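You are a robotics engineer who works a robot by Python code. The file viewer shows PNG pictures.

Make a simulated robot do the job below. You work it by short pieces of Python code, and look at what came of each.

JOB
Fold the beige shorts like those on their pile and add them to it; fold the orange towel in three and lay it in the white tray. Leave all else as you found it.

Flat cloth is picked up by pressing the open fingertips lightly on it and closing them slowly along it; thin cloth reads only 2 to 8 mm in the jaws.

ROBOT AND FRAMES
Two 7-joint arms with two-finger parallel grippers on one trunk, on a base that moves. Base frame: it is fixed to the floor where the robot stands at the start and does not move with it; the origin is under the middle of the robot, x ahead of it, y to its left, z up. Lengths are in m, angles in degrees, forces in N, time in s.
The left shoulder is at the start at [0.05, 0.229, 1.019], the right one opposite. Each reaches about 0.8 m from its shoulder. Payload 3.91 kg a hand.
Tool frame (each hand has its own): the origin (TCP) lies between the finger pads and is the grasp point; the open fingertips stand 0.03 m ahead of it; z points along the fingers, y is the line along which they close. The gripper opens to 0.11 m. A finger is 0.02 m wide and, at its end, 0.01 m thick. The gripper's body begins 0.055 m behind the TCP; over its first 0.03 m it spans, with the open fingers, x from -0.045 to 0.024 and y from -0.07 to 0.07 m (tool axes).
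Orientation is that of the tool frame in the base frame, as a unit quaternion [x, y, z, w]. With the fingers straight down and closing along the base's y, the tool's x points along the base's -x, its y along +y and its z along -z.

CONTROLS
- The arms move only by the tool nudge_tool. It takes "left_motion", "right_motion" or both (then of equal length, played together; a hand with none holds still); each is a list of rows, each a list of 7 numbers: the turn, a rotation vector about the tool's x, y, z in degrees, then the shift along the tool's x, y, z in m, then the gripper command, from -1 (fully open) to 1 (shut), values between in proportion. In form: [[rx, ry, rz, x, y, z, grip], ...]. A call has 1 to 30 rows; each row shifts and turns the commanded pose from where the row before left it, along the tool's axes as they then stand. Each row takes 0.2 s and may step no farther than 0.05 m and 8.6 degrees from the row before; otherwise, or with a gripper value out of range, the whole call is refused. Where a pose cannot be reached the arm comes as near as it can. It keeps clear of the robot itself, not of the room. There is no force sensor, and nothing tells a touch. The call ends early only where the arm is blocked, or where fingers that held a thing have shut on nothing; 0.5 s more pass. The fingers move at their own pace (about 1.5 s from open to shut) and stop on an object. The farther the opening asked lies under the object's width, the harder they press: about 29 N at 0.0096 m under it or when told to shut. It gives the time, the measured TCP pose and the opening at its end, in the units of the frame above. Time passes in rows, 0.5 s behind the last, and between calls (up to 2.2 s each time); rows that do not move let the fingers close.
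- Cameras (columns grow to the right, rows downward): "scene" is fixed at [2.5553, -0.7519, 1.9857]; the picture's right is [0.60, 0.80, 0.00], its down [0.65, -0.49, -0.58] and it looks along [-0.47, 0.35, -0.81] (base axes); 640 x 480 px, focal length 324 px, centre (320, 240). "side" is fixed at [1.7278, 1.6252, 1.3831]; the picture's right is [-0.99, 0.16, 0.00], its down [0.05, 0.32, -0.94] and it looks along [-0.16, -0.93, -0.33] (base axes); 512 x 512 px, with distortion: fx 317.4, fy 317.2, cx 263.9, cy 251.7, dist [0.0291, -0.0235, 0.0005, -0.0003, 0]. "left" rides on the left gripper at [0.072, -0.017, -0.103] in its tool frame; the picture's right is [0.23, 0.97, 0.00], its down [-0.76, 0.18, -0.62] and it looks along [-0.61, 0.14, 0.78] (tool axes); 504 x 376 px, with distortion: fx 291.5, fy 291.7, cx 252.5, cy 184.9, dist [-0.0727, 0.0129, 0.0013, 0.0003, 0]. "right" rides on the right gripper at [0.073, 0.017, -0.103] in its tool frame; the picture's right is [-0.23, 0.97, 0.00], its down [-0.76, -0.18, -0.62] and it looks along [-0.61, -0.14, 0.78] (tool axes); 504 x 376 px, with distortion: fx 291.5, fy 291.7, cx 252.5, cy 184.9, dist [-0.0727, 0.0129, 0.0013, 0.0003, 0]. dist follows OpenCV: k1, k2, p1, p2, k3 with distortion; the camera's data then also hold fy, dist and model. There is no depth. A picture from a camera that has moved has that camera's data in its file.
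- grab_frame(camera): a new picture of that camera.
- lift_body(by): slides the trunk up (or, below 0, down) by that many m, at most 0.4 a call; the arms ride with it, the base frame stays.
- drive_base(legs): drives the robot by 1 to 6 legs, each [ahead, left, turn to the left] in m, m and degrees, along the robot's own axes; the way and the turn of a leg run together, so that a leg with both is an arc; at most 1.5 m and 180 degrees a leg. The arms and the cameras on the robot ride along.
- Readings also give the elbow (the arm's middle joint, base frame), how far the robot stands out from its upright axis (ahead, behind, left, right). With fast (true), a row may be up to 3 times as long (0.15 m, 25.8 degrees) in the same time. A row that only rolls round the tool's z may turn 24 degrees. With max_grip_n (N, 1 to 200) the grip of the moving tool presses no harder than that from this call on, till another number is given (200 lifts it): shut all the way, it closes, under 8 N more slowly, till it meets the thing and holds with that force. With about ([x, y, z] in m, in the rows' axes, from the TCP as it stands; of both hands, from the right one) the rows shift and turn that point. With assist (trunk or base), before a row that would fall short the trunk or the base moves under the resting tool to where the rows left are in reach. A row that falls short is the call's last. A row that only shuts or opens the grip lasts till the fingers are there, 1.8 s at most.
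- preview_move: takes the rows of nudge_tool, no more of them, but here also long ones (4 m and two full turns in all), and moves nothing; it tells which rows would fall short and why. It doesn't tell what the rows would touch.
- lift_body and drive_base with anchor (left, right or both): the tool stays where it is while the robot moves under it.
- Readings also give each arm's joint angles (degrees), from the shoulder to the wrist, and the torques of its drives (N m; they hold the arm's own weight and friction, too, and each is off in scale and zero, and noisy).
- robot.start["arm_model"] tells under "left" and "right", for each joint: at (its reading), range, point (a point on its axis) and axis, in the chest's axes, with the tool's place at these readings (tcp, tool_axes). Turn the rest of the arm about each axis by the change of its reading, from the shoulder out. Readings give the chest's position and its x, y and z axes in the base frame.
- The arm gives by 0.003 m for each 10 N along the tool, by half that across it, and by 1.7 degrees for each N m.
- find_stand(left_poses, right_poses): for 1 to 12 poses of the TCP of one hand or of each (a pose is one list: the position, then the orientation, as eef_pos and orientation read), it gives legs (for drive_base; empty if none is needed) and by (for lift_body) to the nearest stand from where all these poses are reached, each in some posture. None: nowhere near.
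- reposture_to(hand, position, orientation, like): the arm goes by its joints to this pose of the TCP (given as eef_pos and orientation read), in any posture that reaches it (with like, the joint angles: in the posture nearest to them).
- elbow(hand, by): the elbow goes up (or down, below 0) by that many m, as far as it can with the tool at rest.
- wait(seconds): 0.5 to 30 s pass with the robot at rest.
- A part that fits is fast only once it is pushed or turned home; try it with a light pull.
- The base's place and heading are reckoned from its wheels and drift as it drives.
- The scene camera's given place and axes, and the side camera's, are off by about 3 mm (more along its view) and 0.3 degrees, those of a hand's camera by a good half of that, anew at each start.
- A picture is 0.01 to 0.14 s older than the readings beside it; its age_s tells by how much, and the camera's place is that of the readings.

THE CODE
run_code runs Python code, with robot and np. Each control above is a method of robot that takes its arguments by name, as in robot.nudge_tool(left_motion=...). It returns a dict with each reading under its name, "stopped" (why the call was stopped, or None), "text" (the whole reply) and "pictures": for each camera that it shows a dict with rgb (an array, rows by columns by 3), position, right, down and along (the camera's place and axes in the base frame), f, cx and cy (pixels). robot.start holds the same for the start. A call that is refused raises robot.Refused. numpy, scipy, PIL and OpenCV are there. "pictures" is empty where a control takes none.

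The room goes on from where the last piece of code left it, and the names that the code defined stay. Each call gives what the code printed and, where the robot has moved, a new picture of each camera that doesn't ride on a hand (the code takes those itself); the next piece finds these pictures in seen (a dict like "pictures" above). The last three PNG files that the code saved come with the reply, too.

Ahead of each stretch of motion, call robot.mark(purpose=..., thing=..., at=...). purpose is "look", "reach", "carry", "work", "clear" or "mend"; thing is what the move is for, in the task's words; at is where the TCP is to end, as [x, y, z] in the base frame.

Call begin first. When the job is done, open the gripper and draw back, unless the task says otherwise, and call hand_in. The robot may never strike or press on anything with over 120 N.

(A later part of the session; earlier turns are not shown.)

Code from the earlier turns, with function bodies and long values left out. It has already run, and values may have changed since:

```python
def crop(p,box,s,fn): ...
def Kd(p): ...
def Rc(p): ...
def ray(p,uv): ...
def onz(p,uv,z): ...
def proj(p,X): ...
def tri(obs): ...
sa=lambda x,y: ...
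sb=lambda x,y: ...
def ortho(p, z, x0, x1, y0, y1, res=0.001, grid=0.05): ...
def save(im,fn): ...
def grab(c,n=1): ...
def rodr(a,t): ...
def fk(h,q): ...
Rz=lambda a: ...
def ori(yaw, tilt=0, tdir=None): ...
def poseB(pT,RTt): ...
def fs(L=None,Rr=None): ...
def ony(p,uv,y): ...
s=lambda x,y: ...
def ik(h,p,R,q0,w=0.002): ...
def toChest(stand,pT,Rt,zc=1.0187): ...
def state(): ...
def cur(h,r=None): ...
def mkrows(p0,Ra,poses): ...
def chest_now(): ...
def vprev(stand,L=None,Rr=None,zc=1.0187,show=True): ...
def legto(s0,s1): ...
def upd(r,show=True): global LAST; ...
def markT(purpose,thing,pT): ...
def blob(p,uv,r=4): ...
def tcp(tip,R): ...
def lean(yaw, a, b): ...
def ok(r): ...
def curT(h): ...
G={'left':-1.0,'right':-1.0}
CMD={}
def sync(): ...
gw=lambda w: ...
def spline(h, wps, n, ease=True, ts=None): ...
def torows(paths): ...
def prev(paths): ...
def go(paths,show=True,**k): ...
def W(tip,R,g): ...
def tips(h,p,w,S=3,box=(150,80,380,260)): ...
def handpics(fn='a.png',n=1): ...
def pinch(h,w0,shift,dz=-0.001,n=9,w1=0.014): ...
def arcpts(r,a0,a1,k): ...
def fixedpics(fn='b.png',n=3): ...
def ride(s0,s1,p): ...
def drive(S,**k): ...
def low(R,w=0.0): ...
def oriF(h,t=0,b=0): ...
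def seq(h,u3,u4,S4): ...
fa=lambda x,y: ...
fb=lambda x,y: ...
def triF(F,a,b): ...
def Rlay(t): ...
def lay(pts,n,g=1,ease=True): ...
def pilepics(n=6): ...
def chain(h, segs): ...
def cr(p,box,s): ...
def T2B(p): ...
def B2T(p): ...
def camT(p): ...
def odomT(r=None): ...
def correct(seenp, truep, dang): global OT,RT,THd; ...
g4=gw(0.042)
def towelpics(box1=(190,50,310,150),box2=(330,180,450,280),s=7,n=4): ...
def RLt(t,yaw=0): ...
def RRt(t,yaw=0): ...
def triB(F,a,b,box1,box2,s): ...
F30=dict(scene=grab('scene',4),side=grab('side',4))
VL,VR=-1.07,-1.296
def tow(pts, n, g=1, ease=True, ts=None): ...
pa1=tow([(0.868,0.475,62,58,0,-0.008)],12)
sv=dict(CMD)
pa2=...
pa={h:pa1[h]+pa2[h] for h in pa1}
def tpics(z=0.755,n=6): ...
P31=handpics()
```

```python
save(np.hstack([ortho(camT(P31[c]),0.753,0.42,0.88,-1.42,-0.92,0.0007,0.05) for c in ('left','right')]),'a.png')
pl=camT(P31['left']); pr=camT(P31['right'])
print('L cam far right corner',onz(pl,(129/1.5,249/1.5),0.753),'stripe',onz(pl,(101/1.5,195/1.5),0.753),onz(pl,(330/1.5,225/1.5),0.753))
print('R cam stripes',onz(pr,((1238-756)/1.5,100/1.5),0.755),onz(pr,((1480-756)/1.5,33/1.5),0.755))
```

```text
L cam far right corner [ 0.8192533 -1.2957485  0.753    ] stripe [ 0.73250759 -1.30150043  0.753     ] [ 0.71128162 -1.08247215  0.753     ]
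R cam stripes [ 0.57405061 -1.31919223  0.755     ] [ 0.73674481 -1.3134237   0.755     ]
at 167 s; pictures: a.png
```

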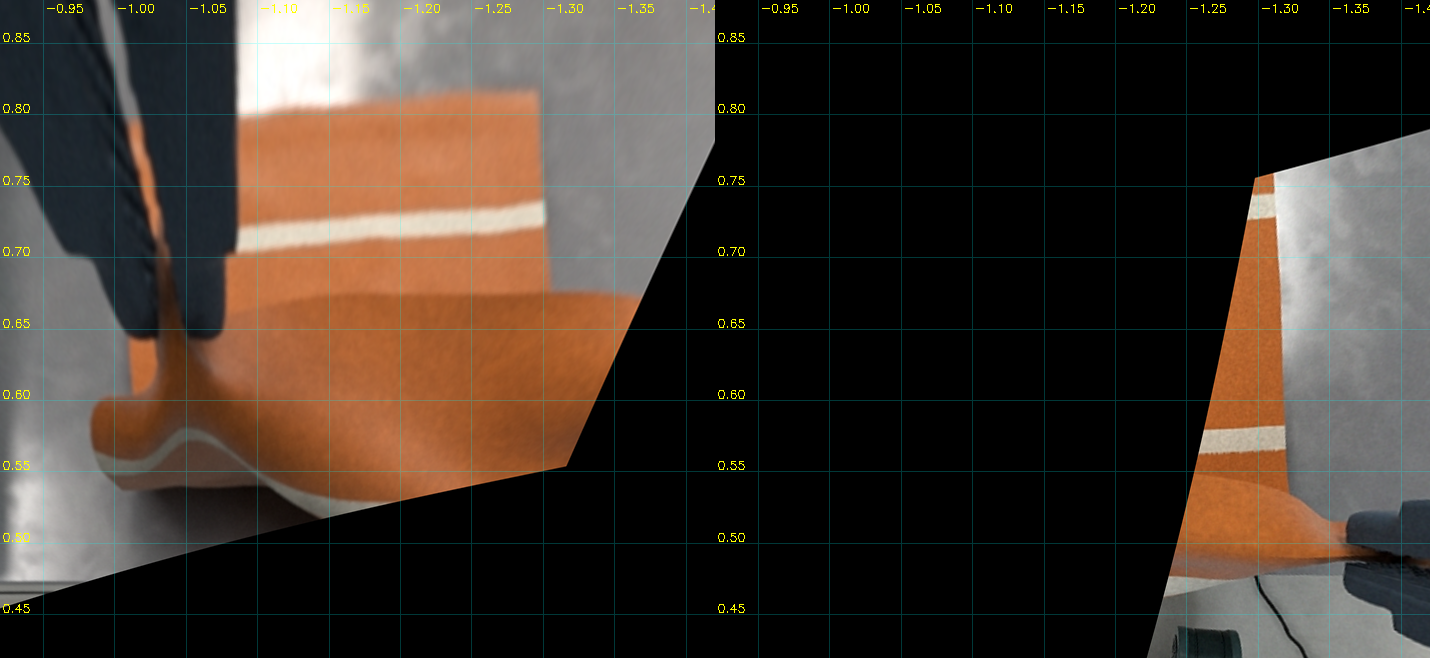

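```python
markT('work','orange towel',(0.608,-1.296,0.795))
ts=np.array([0,0.25,0.5,0.78,1])
pa={'left':spline('left',[W((0.495,-1.066,0.752+0.138),RLt(16,2),1),W((0.53,-1.062,0.752+0.108),RLt(20,3),1),W((0.58,-1.059,0.752+0.06),RLt(27,4),1),W((0.618,-1.057,0.752+0.017),RLt(32,4),1)],13,ts=ts),
    'right':spline('right',[W((0.503,-1.298,0.752+0.122),RRt(3,2),1),W((0.533,-1.298,0.752+0.093),RRt(0,3),1),W((0.574,-1.297,0.752+0.052),RRt(-4,3),1),W((0.608,-1.296,0.752+0.014),RRt(-8,3),1)],13,ts=ts)}
if prev(pa): r=go(pa)
P32=handpics(); F32=tpics()
```

```text
preview: every row is in reach
t 170.5 stopped None chest z 1.0186
  left tip [ 0.6177 -1.0574  0.7693] err mm [-0.3 -0.4  0.4] rot 0.1 w 0.0056 q [87.7, 35.0, -99.9, 119.9, 50.4, -82.2, 94.2] tau [11.89, -0.7, 6.24, 1.19, -0.4, -0.22, 0.14]
  right tip [ 0.6077 -1.2959  0.7664] err mm [-0.2  0.1  0.4] rot 0.2 w 0.0053 q [85.8, 32.6, -90.3, 91.3, -86.7, 92.1, -33.8] tau [13.67, 1.16, 6.06, 0.67, 0.04, -0.07, 0.03]
at 170 s; pictures: scene, side, a.png, b.png
```

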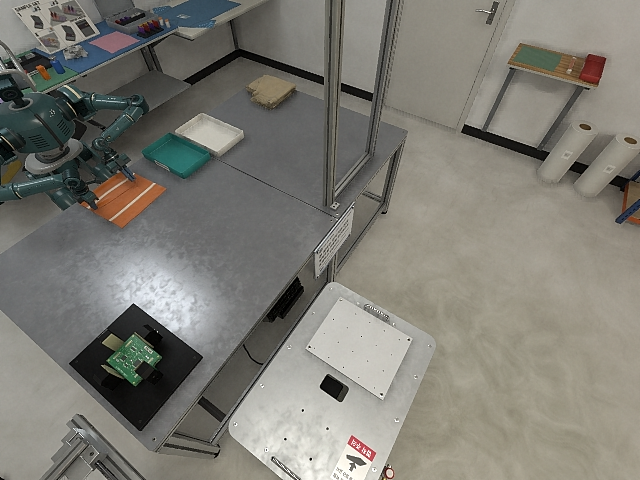

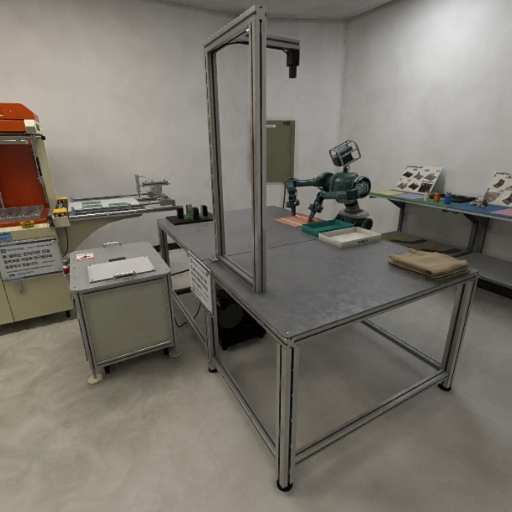

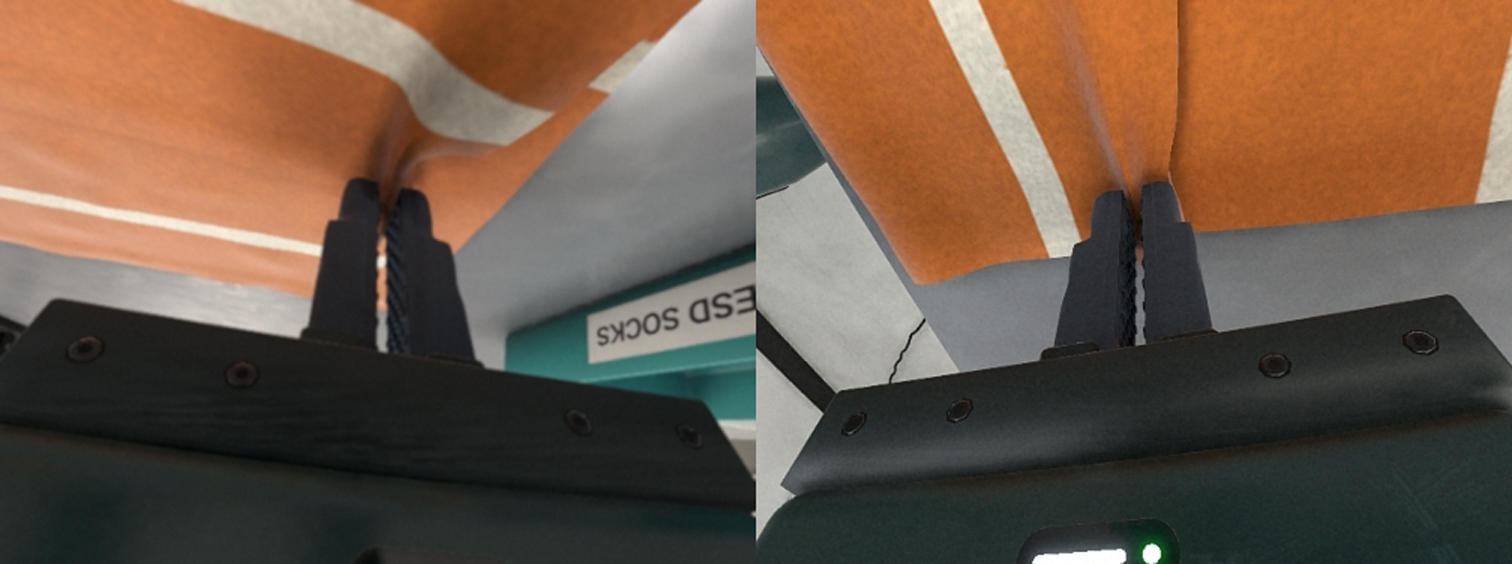

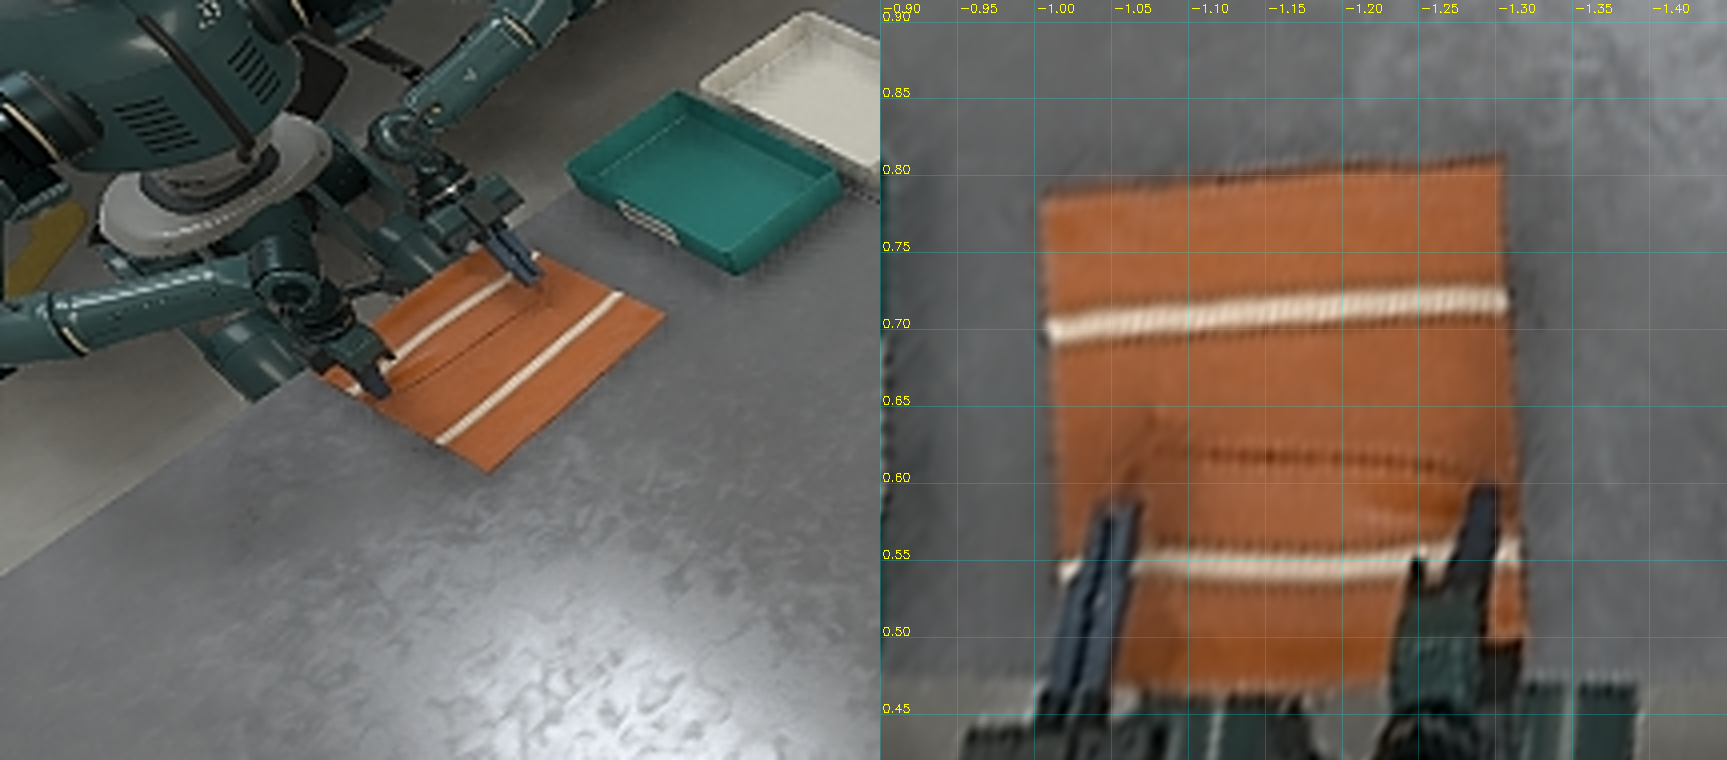

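```python
markT('clear','orange towel',(0.79,-1.30,0.85))
g45=gw(0.05)
RL4=ori(-86); RR4=ori(-86,-22)
pl=[W((0.626,-1.057,0.767),RLt(32,4),1),W((0.63,-1.056,0.765),RLt(32,4),1)]+[W((0.63,-1.056+0.005*k,0.765),RLt(32,4),g45) for k in (1,2,3)]
pr=[W((0.616,-1.296,0.764),RRt(-6,3),1),W((0.62,-1.296,0.762),RRt(-4,3),1)]+[W((0.62+0.006*k,-1.296,0.763),RRt(-2,3),g45) for k in (1,2,3)]
sv=dict(CMD);gs=dict(G)
CMD['left']=pl[-1][:2];CMD['right']=pr[-1][:2];G['left']=G['right']=g45
ts=np.array([0,0.25,0.65,1])
pl+=spline('left',[W((0.64,-1.04,0.82),RLt(26,-10),g45),W((0.71,-1.032,0.85),lean(-52,10,4),g4),W((0.762,-1.03,0.825),RL4,g4)],17,ts=ts)
pr+=spline('right',[W((0.648,-1.296,0.815),RRt(0,3),g45),W((0.73,-1.292,0.845),ori(-86,-14),g4),W((0.785,-1.29,0.825),RR4,g4)],17,ts=ts)
CMD.update(sv);G.update(gs)
pa={'left':pl,'right':pr}
prev({'left':pl+[W((0.768,-1.03,0.75),RL4,g4)],'right':pr+[W((0.797,-1.286,0.755),RR4,g4)]})
if prev(pa): r=go(pa)
P33=handpics(); F33=tpics()
save(np.hstack([ortho(camT(P33[c]),0.753,0.55,0.9,y0,y0+0.3,0.0005,0.05) for c,y0 in (('left',-1.25),('right',-1.45))]),'c.png')
```

```text
too long left 0.0752396172239067 8.954558566182484
too long right 0.07113367697511491 2.826841623304916
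preview: every row is in reach
too long left 0.019827254774382352 8.954558566182484
preview: every row is in reach
too long left 0.019827254774382352 8.954558566182484
Traceback (most recent call last):
  File "code63", line 15, in <module>
    if prev(pa): r=go(pa)
                   ~~^^^^
  File "code16", line 37, in go
    r=robot.nudge_tool(**torows(paths),**k)
Refused: row 13 steps farther than a row can; nothing moved
at 170 s; pictures: scene, side
```

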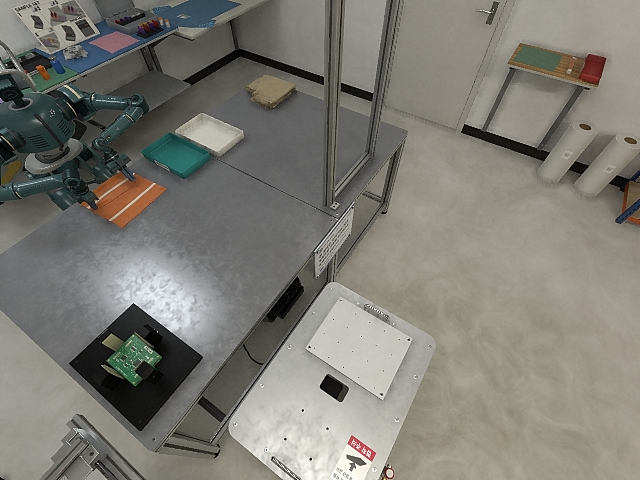

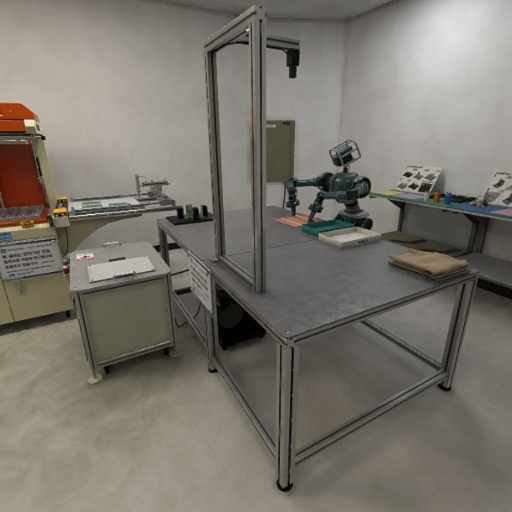

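```python
pl=pl[:5];pr=pr[:5]
sv=dict(CMD);gs=dict(G)
CMD['left']=pl[-1][:2];CMD['right']=pr[-1][:2];G['left']=G['right']=g45
pl+=spline('left',[W((0.64,-1.04,0.82),RLt(26,-10),g45),W((0.71,-1.032,0.85),lean(-52,10,4),g4),W((0.762,-1.03,0.825),RL4,g4)],19,ts=ts)
pr+=spline('right',[W((0.648,-1.296,0.815),RRt(0,3),g45),W((0.73,-1.292,0.845),ori(-86,-14),g4),W((0.785,-1.29,0.825),RR4,g4)],19,ts=ts)
CMD.update(sv);G.update(gs)
pa={'left':pl,'right':pr}
if prev(pa): r=go(pa)
P33=handpics(); F33=tpics()
save(np.hstack([ortho(camT(P33[c]),0.753,0.55,0.9,y0,y0+0.3,0.0005,0.05) for c,y0 in (('left',-1.25),('right',-1.45))]),'c.png')
```

```text
preview: every row is in reach
t 175.8 stopped None chest z 1.0184
  left tip [ 0.7611 -1.0305  0.8263] err mm [-1.  -0.3  1.3] rot 0.4 w 0.0426 q [94.0, 13.4, -93.1, 47.1, 94.5, -90.9, -52.4] tau [17.39, 0.1, 4.7, 0.73, 0.0, 0.0, 0.11]
  right tip [ 0.7844 -1.2903  0.825 ] err mm [-0.6 -0.3 -0. ] rot 0.1 w 0.0413 q [88.1, 14.9, -79.8, 34.1, -77.8, 88.1, -74.6] tau [17.41, 0.88, 3.7, 1.23, 0.44, -0.29, 0.02]
at 176 s; pictures: scene, side, a.png, b.png, c.png
```

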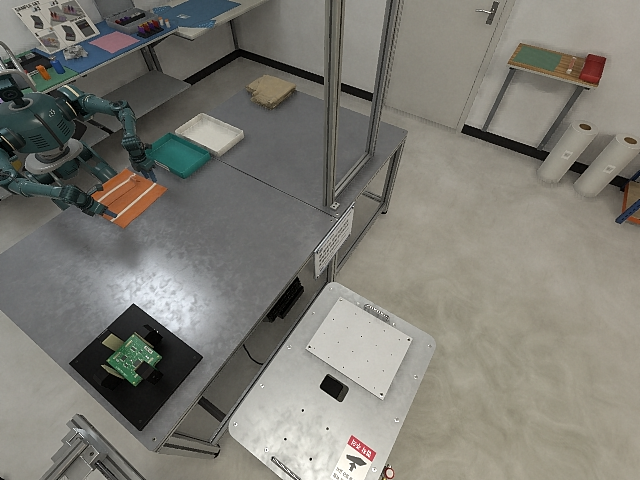

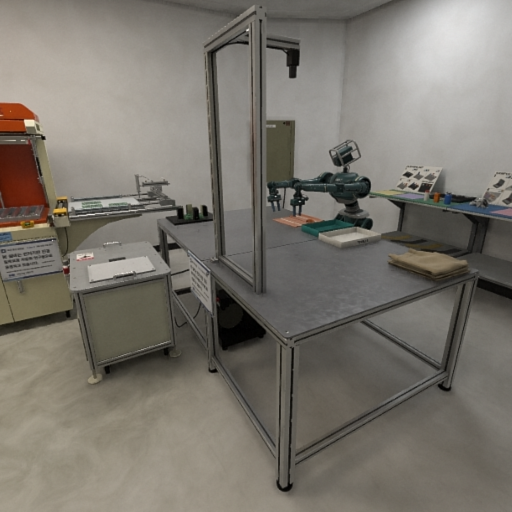

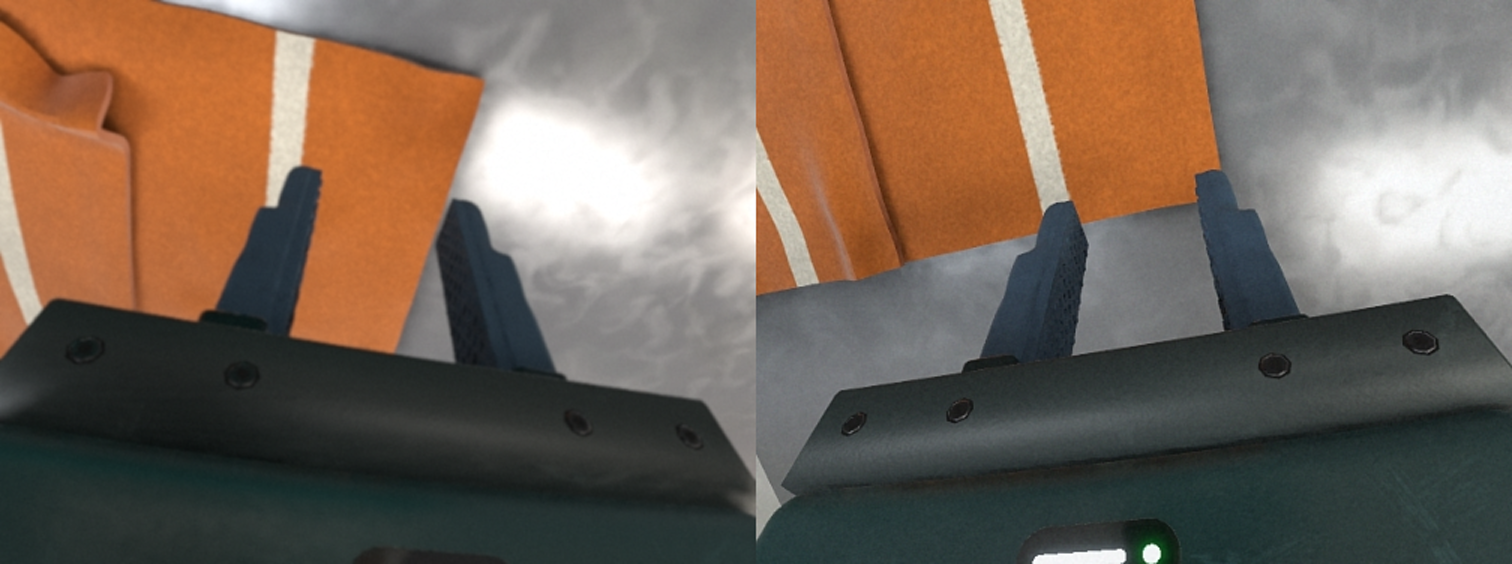

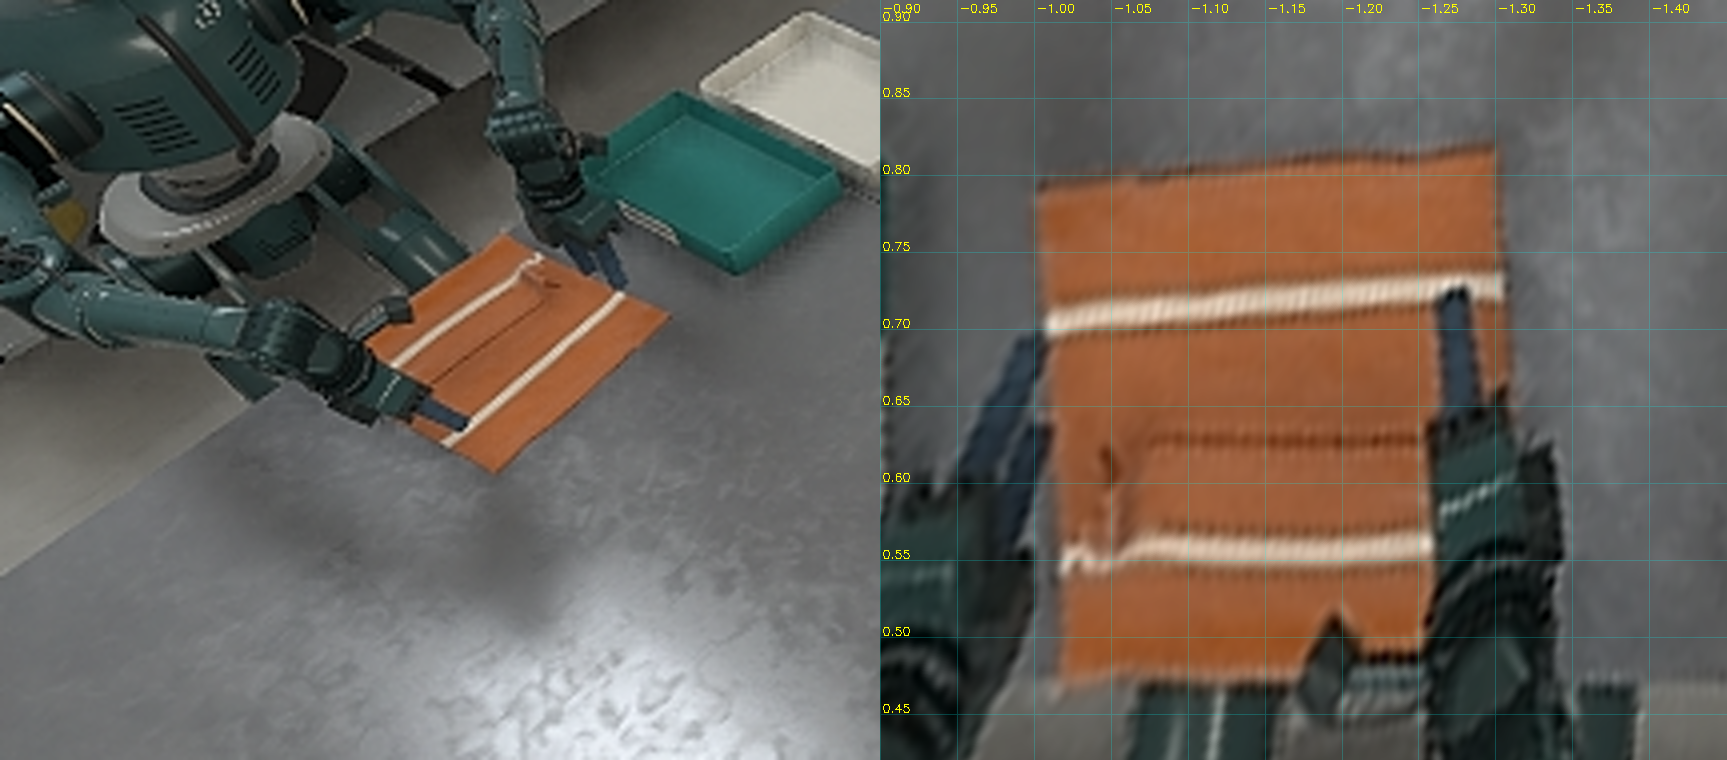

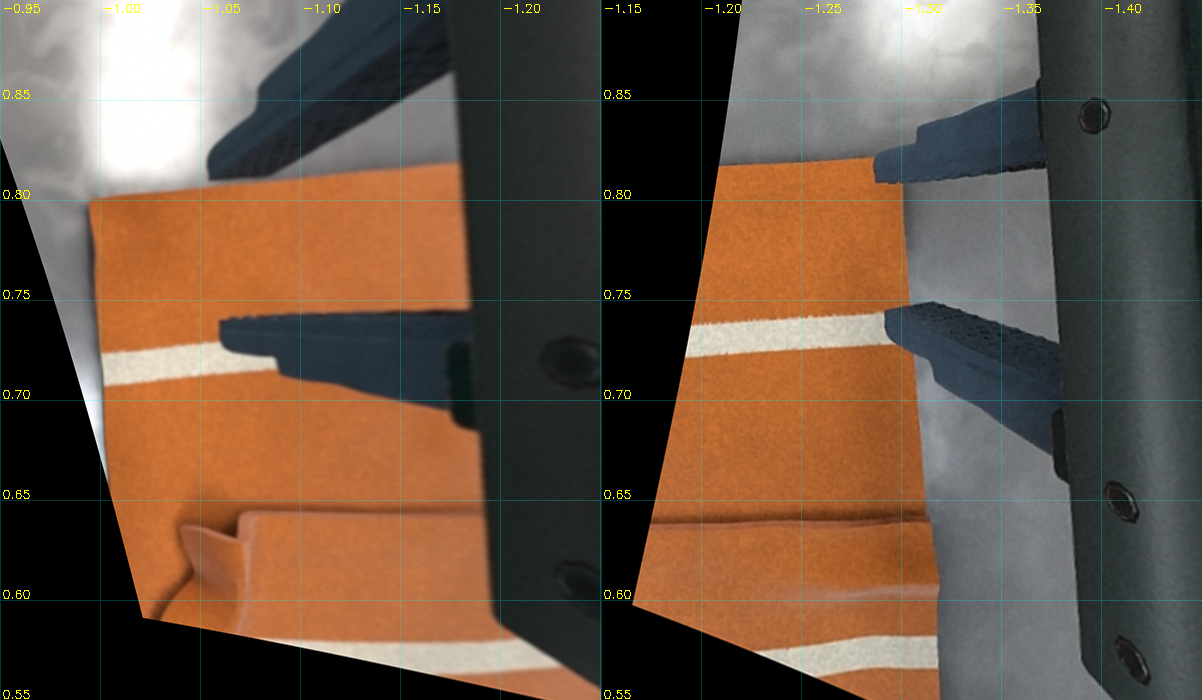

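```python
markT('mend','orange towel',(0.608,-1.0,0.79))
ts=np.array([0,0.27,0.37,0.6,0.7,1.0])
pa={'left':spline('left',[W((0.615,-1.105,0.795),RL4,g4),W((0.608,-1.098,0.7585),RL4,g4),W((0.604,-1.012,0.7575),RL4,g4),W((0.615,-0.998,0.785),RL4,g4),W((0.765,-1.02,0.825),RL4,g4)],24,ts=ts)}
if prev(pa): r=go(pa)
P34=handpics(); F34=tpics()
```

```text
preview: every row is in reach
t 181.0 stopped None chest z 1.0186
  left tip [ 0.764  -1.0209  0.8262] err mm [-0.9 -0.8  1.2] rot 0.3 w 0.0421 q [94.4, 13.7, -94.2, 45.9, 95.4, -90.7, -53.9] tau [17.21, -0.23, 4.82, 0.1, -0.01, -0.03, 0.08]
at 181 s; pictures: scene, side, a.png, b.png
```

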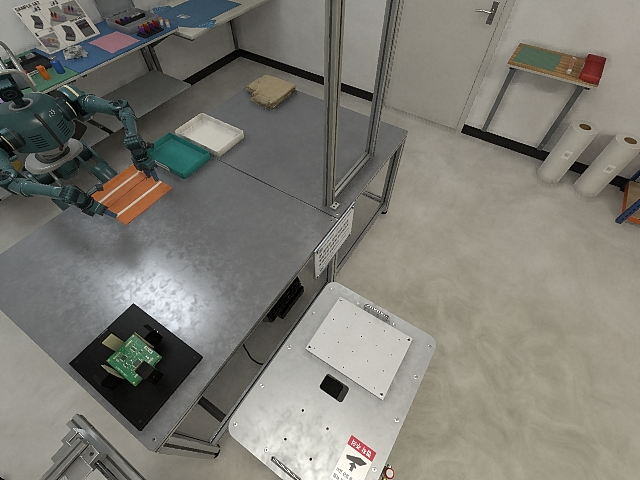

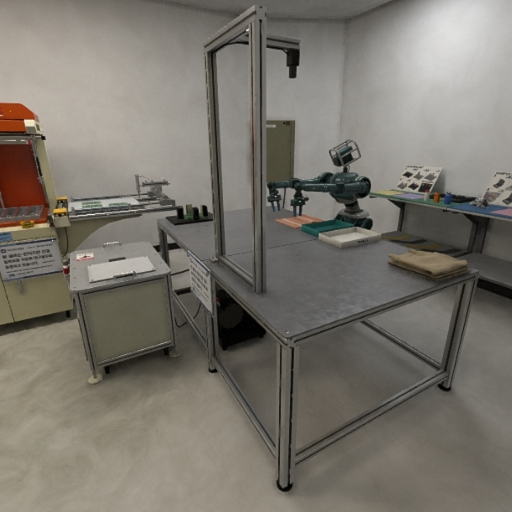

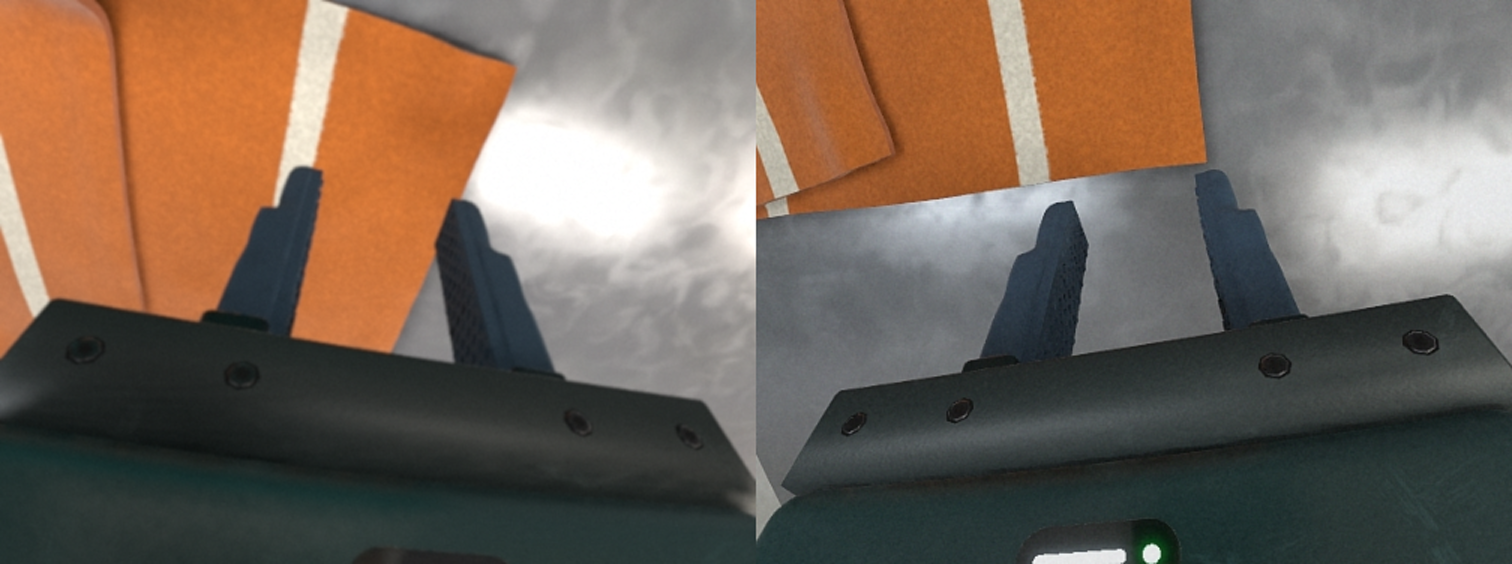

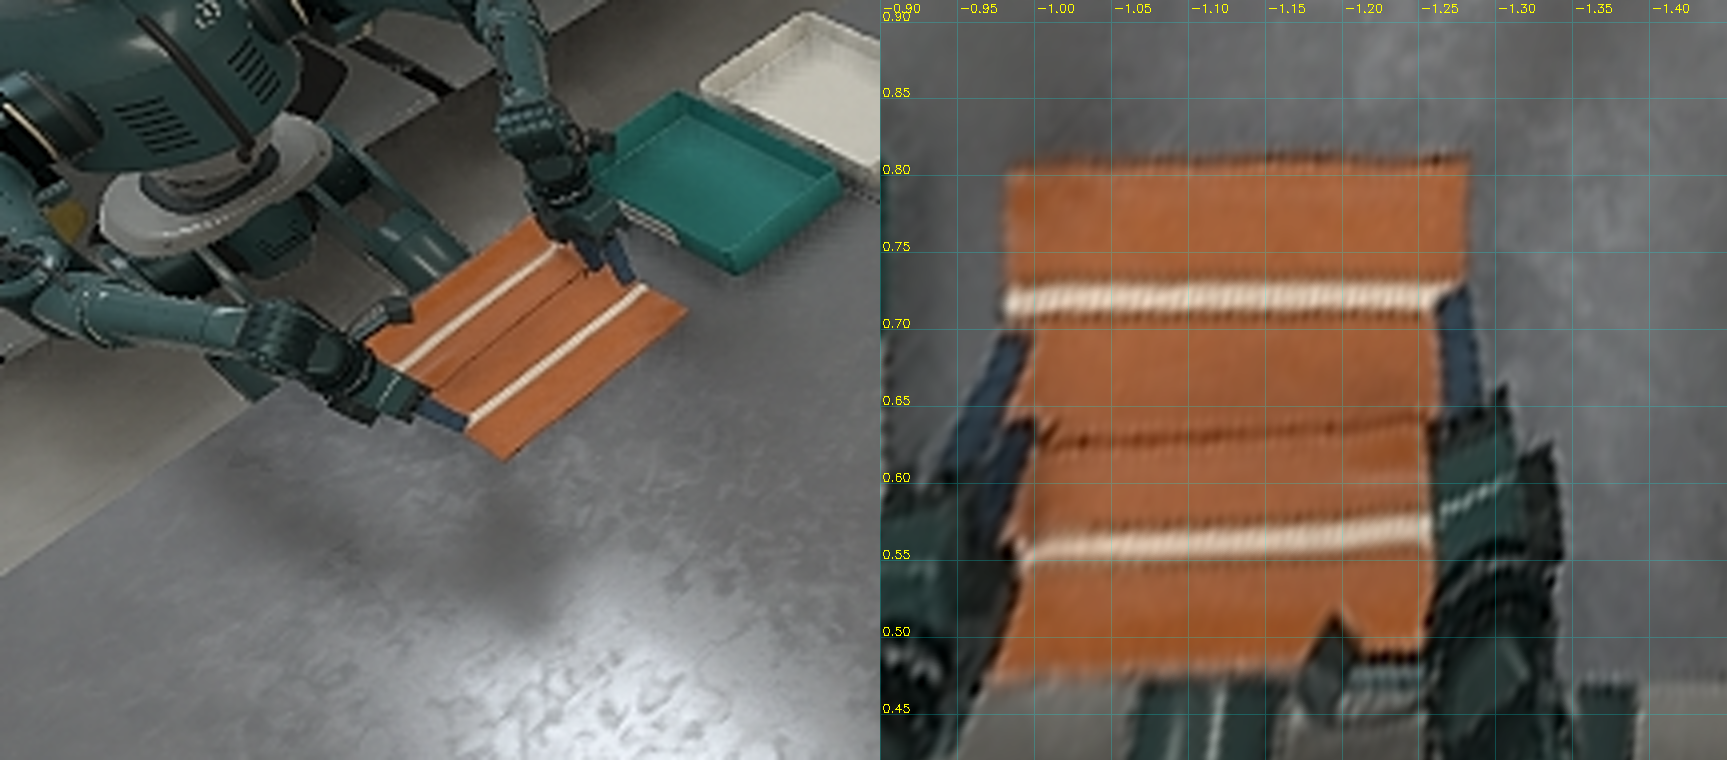

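```python
save(np.hstack([ortho(camT(P34[c]),0.753,0.5,0.86,y0,y0+0.3,0.0005,0.05) for c,y0 in (('left',-1.22),('right',-1.42))]),'c.png')
pl=camT(P34['left']); pr=camT(P34['right'])
print('L corner',onz(pl,(516/1.5,66/1.5),0.752).round(4),'edge',onz(pl,(470/1.5,185/1.5),0.752).round(4),'side',onz(pl,(325/1.5,2/1.5),0.752).round(4))
print('R corner',onz(pr,((1206-756)/1.5,162/1.5),0.754).round(4),'edge',onz(pr,((1192-756)/1.5,2/1.5),0.754).round(4),'side',onz(pr,((790-756)/1.5,214/1.5),0.754).round(4),'flap corner',onz(pr,((893-756)/1.5,152/1.5),0.759).round(4))
crop(F34['scene'],(80,140,190,235),9,'a.png')
```

```text
L corner [ 0.814  -0.9746  0.752 ] edge [ 0.8187 -1.0347  0.752 ] side [ 0.7272 -0.9759  0.752 ]
R corner [ 0.8152 -1.2822  0.754 ] edge [ 0.8164 -1.2101  0.754 ] side [ 0.5796 -1.2757  0.754 ] flap corner [ 0.6576 -1.2535  0.759 ]
at 181 s; pictures: c.png, a.png
```

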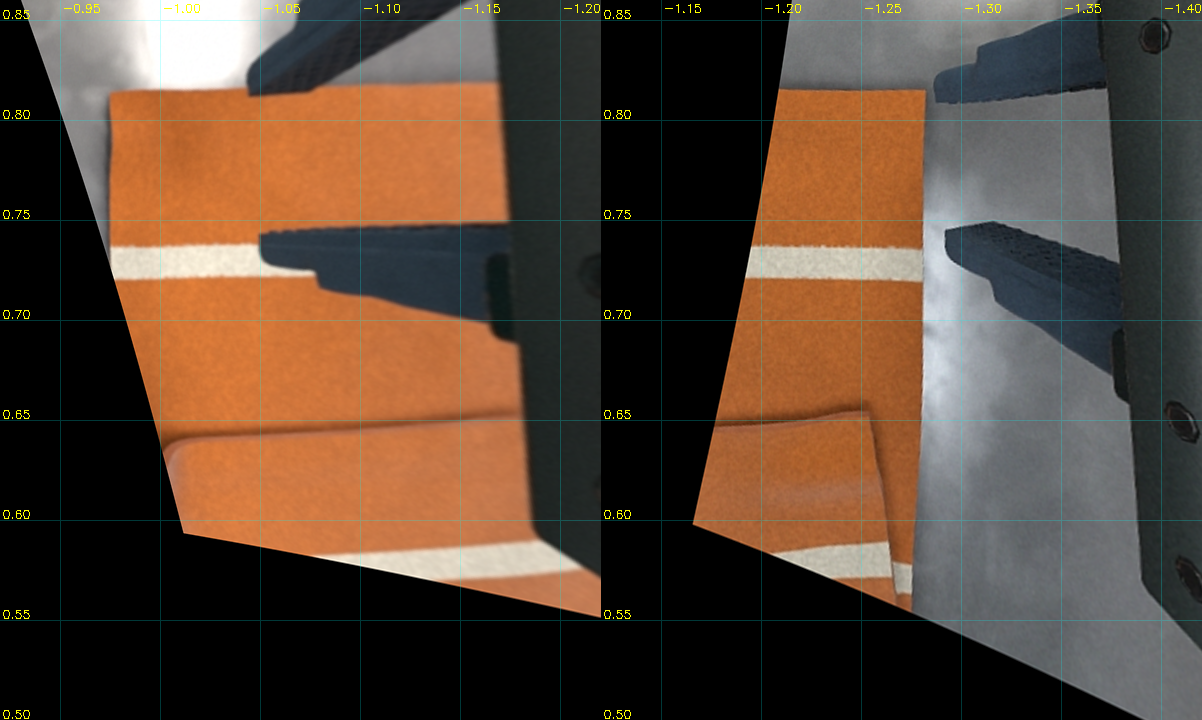

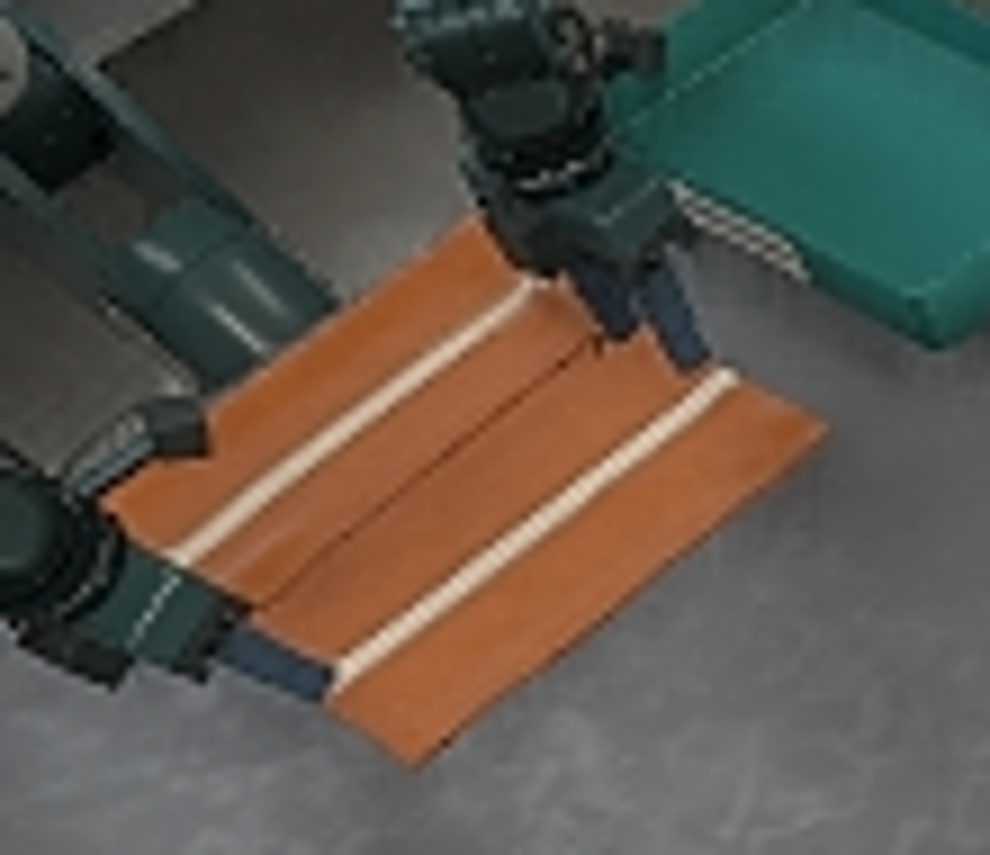

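```python
Fs2=dict(scene=grab('scene',20),side=grab('side',20))
save(np.vstack([cr(F33['side'],(265,200,345,240),14),cr(Fs2['side'],(265,200,345,240),14)]),'a.png')
save(np.hstack([cr(F33['scene'],(118,160,168,200),16),cr(Fs2['scene'],(118,160,168,200),16)]),'b.png')
save(np.hstack([cr(P33['left'],(0,0,140,140),6),cr(grab('left',6),(0,0,140,140),6)]),'c.png')
```

```text
at 181 s; pictures: a.png, b.png, c.png
```

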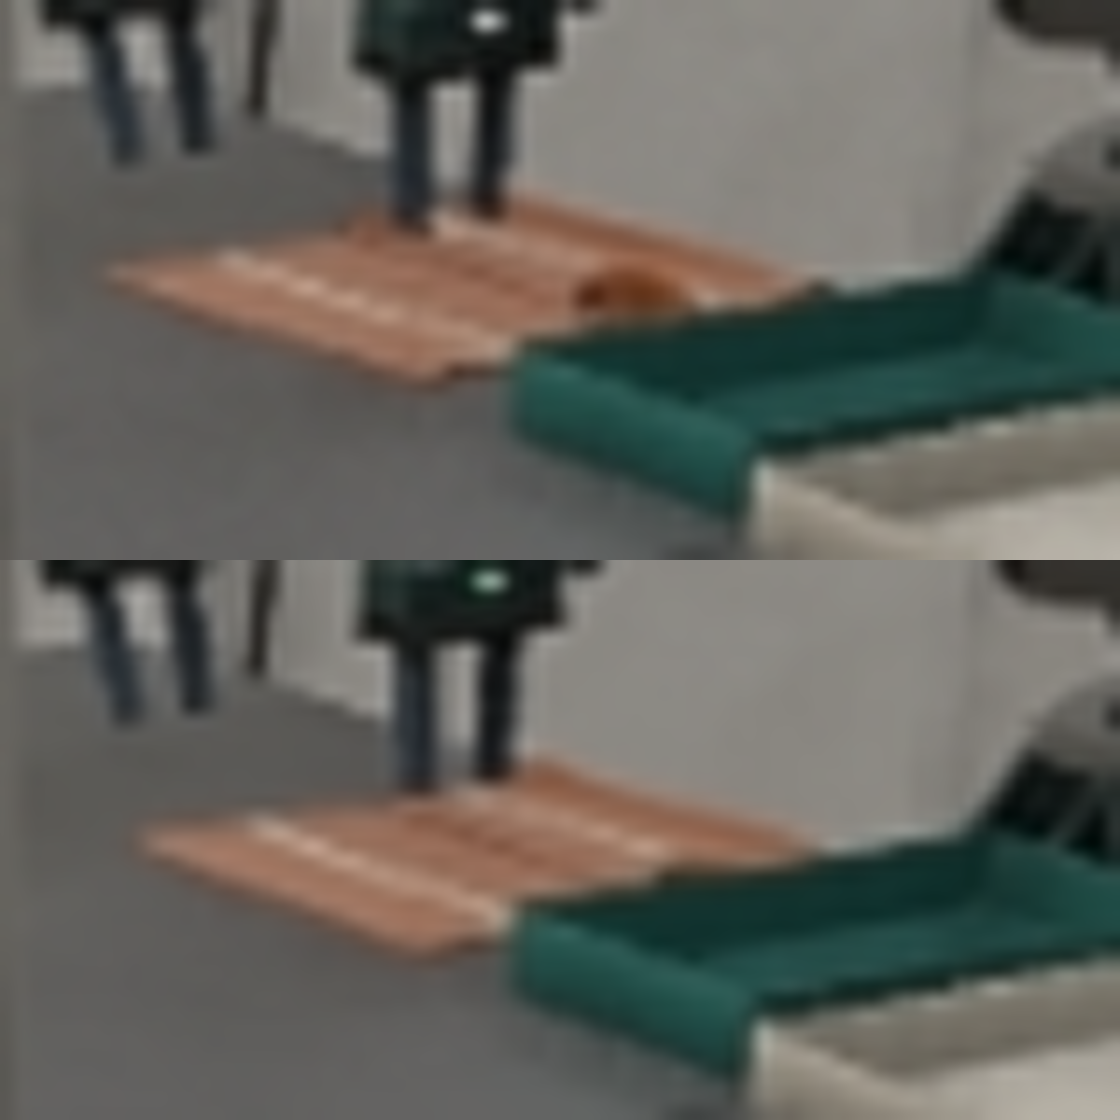

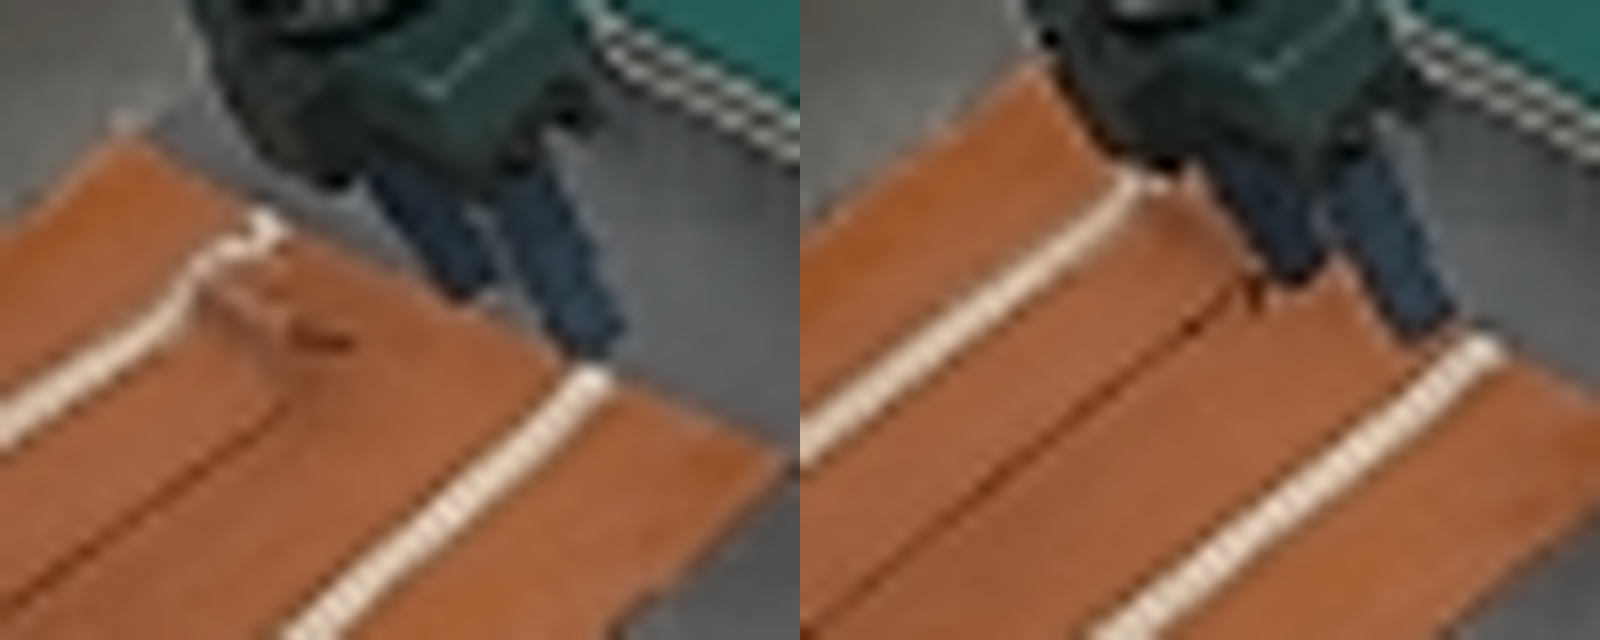

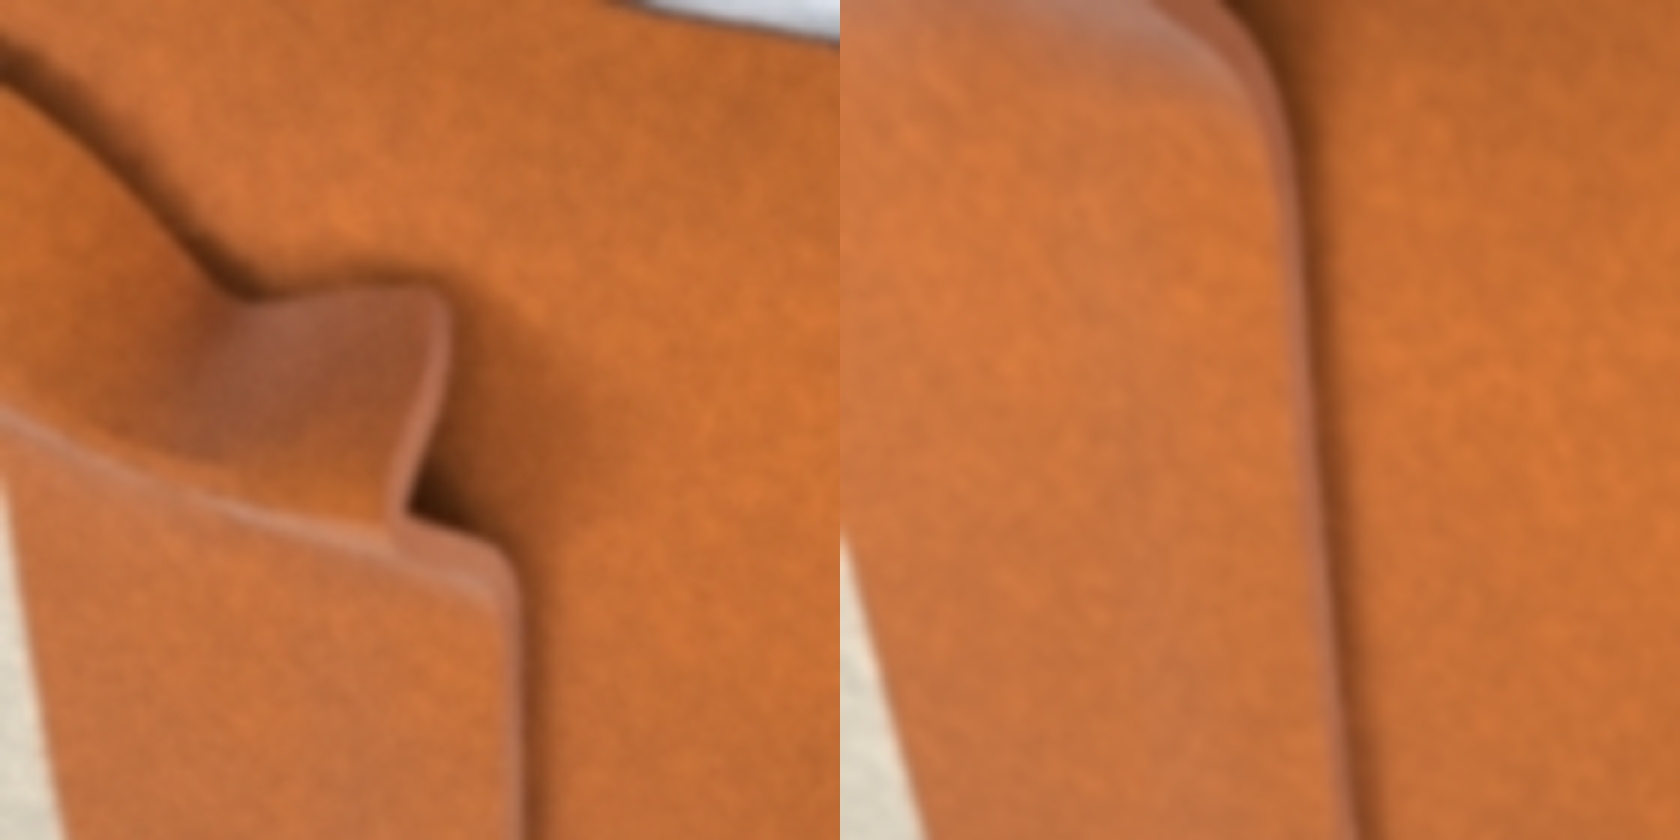

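```python
sync()
markT('reach','orange towel',(0.7845,-1.266,0.783))
RL4=ori(-89); RR4=ori(-90,-22)
pa={'left':spline('left',[W((0.783,-0.999,0.785),RL4,g4),W((0.785,-0.997,0.749),RL4,g4)],7),
    'right':spline('right',[W((0.7845,-1.26,0.79),RR4,g4),W((0.7845,-1.255,0.7555),RR4,g4)],7)}
if prev(pa): r=go(pa)
P35=handpics(); F35=tpics()
```

```text
preview: every row is in reach
t 182.9 stopped None chest z 1.0187
  left tip [ 0.7856 -0.9964  0.7497] err mm [0.5 0.5 0.7] rot 0.2 w 0.042 q [86.4, 10.0, -94.0, 33.2, 91.7, -84.3, -66.0] tau [15.71, -0.45, 2.92, 0.69, 0.12, -0.09, 0.1]
  right tip [ 0.785  -1.2543  0.7563] err mm [0.6 0.7 0.8] rot 0.2 w 0.0413 q [81.8, 11.4, -81.2, 33.9, -79.8, 79.5, -70.0] tau [14.93, 0.61, 3.12, 1.43, 0.27, -0.18, -0.05]
at 183 s; pictures: scene, side, a.png, b.png
```

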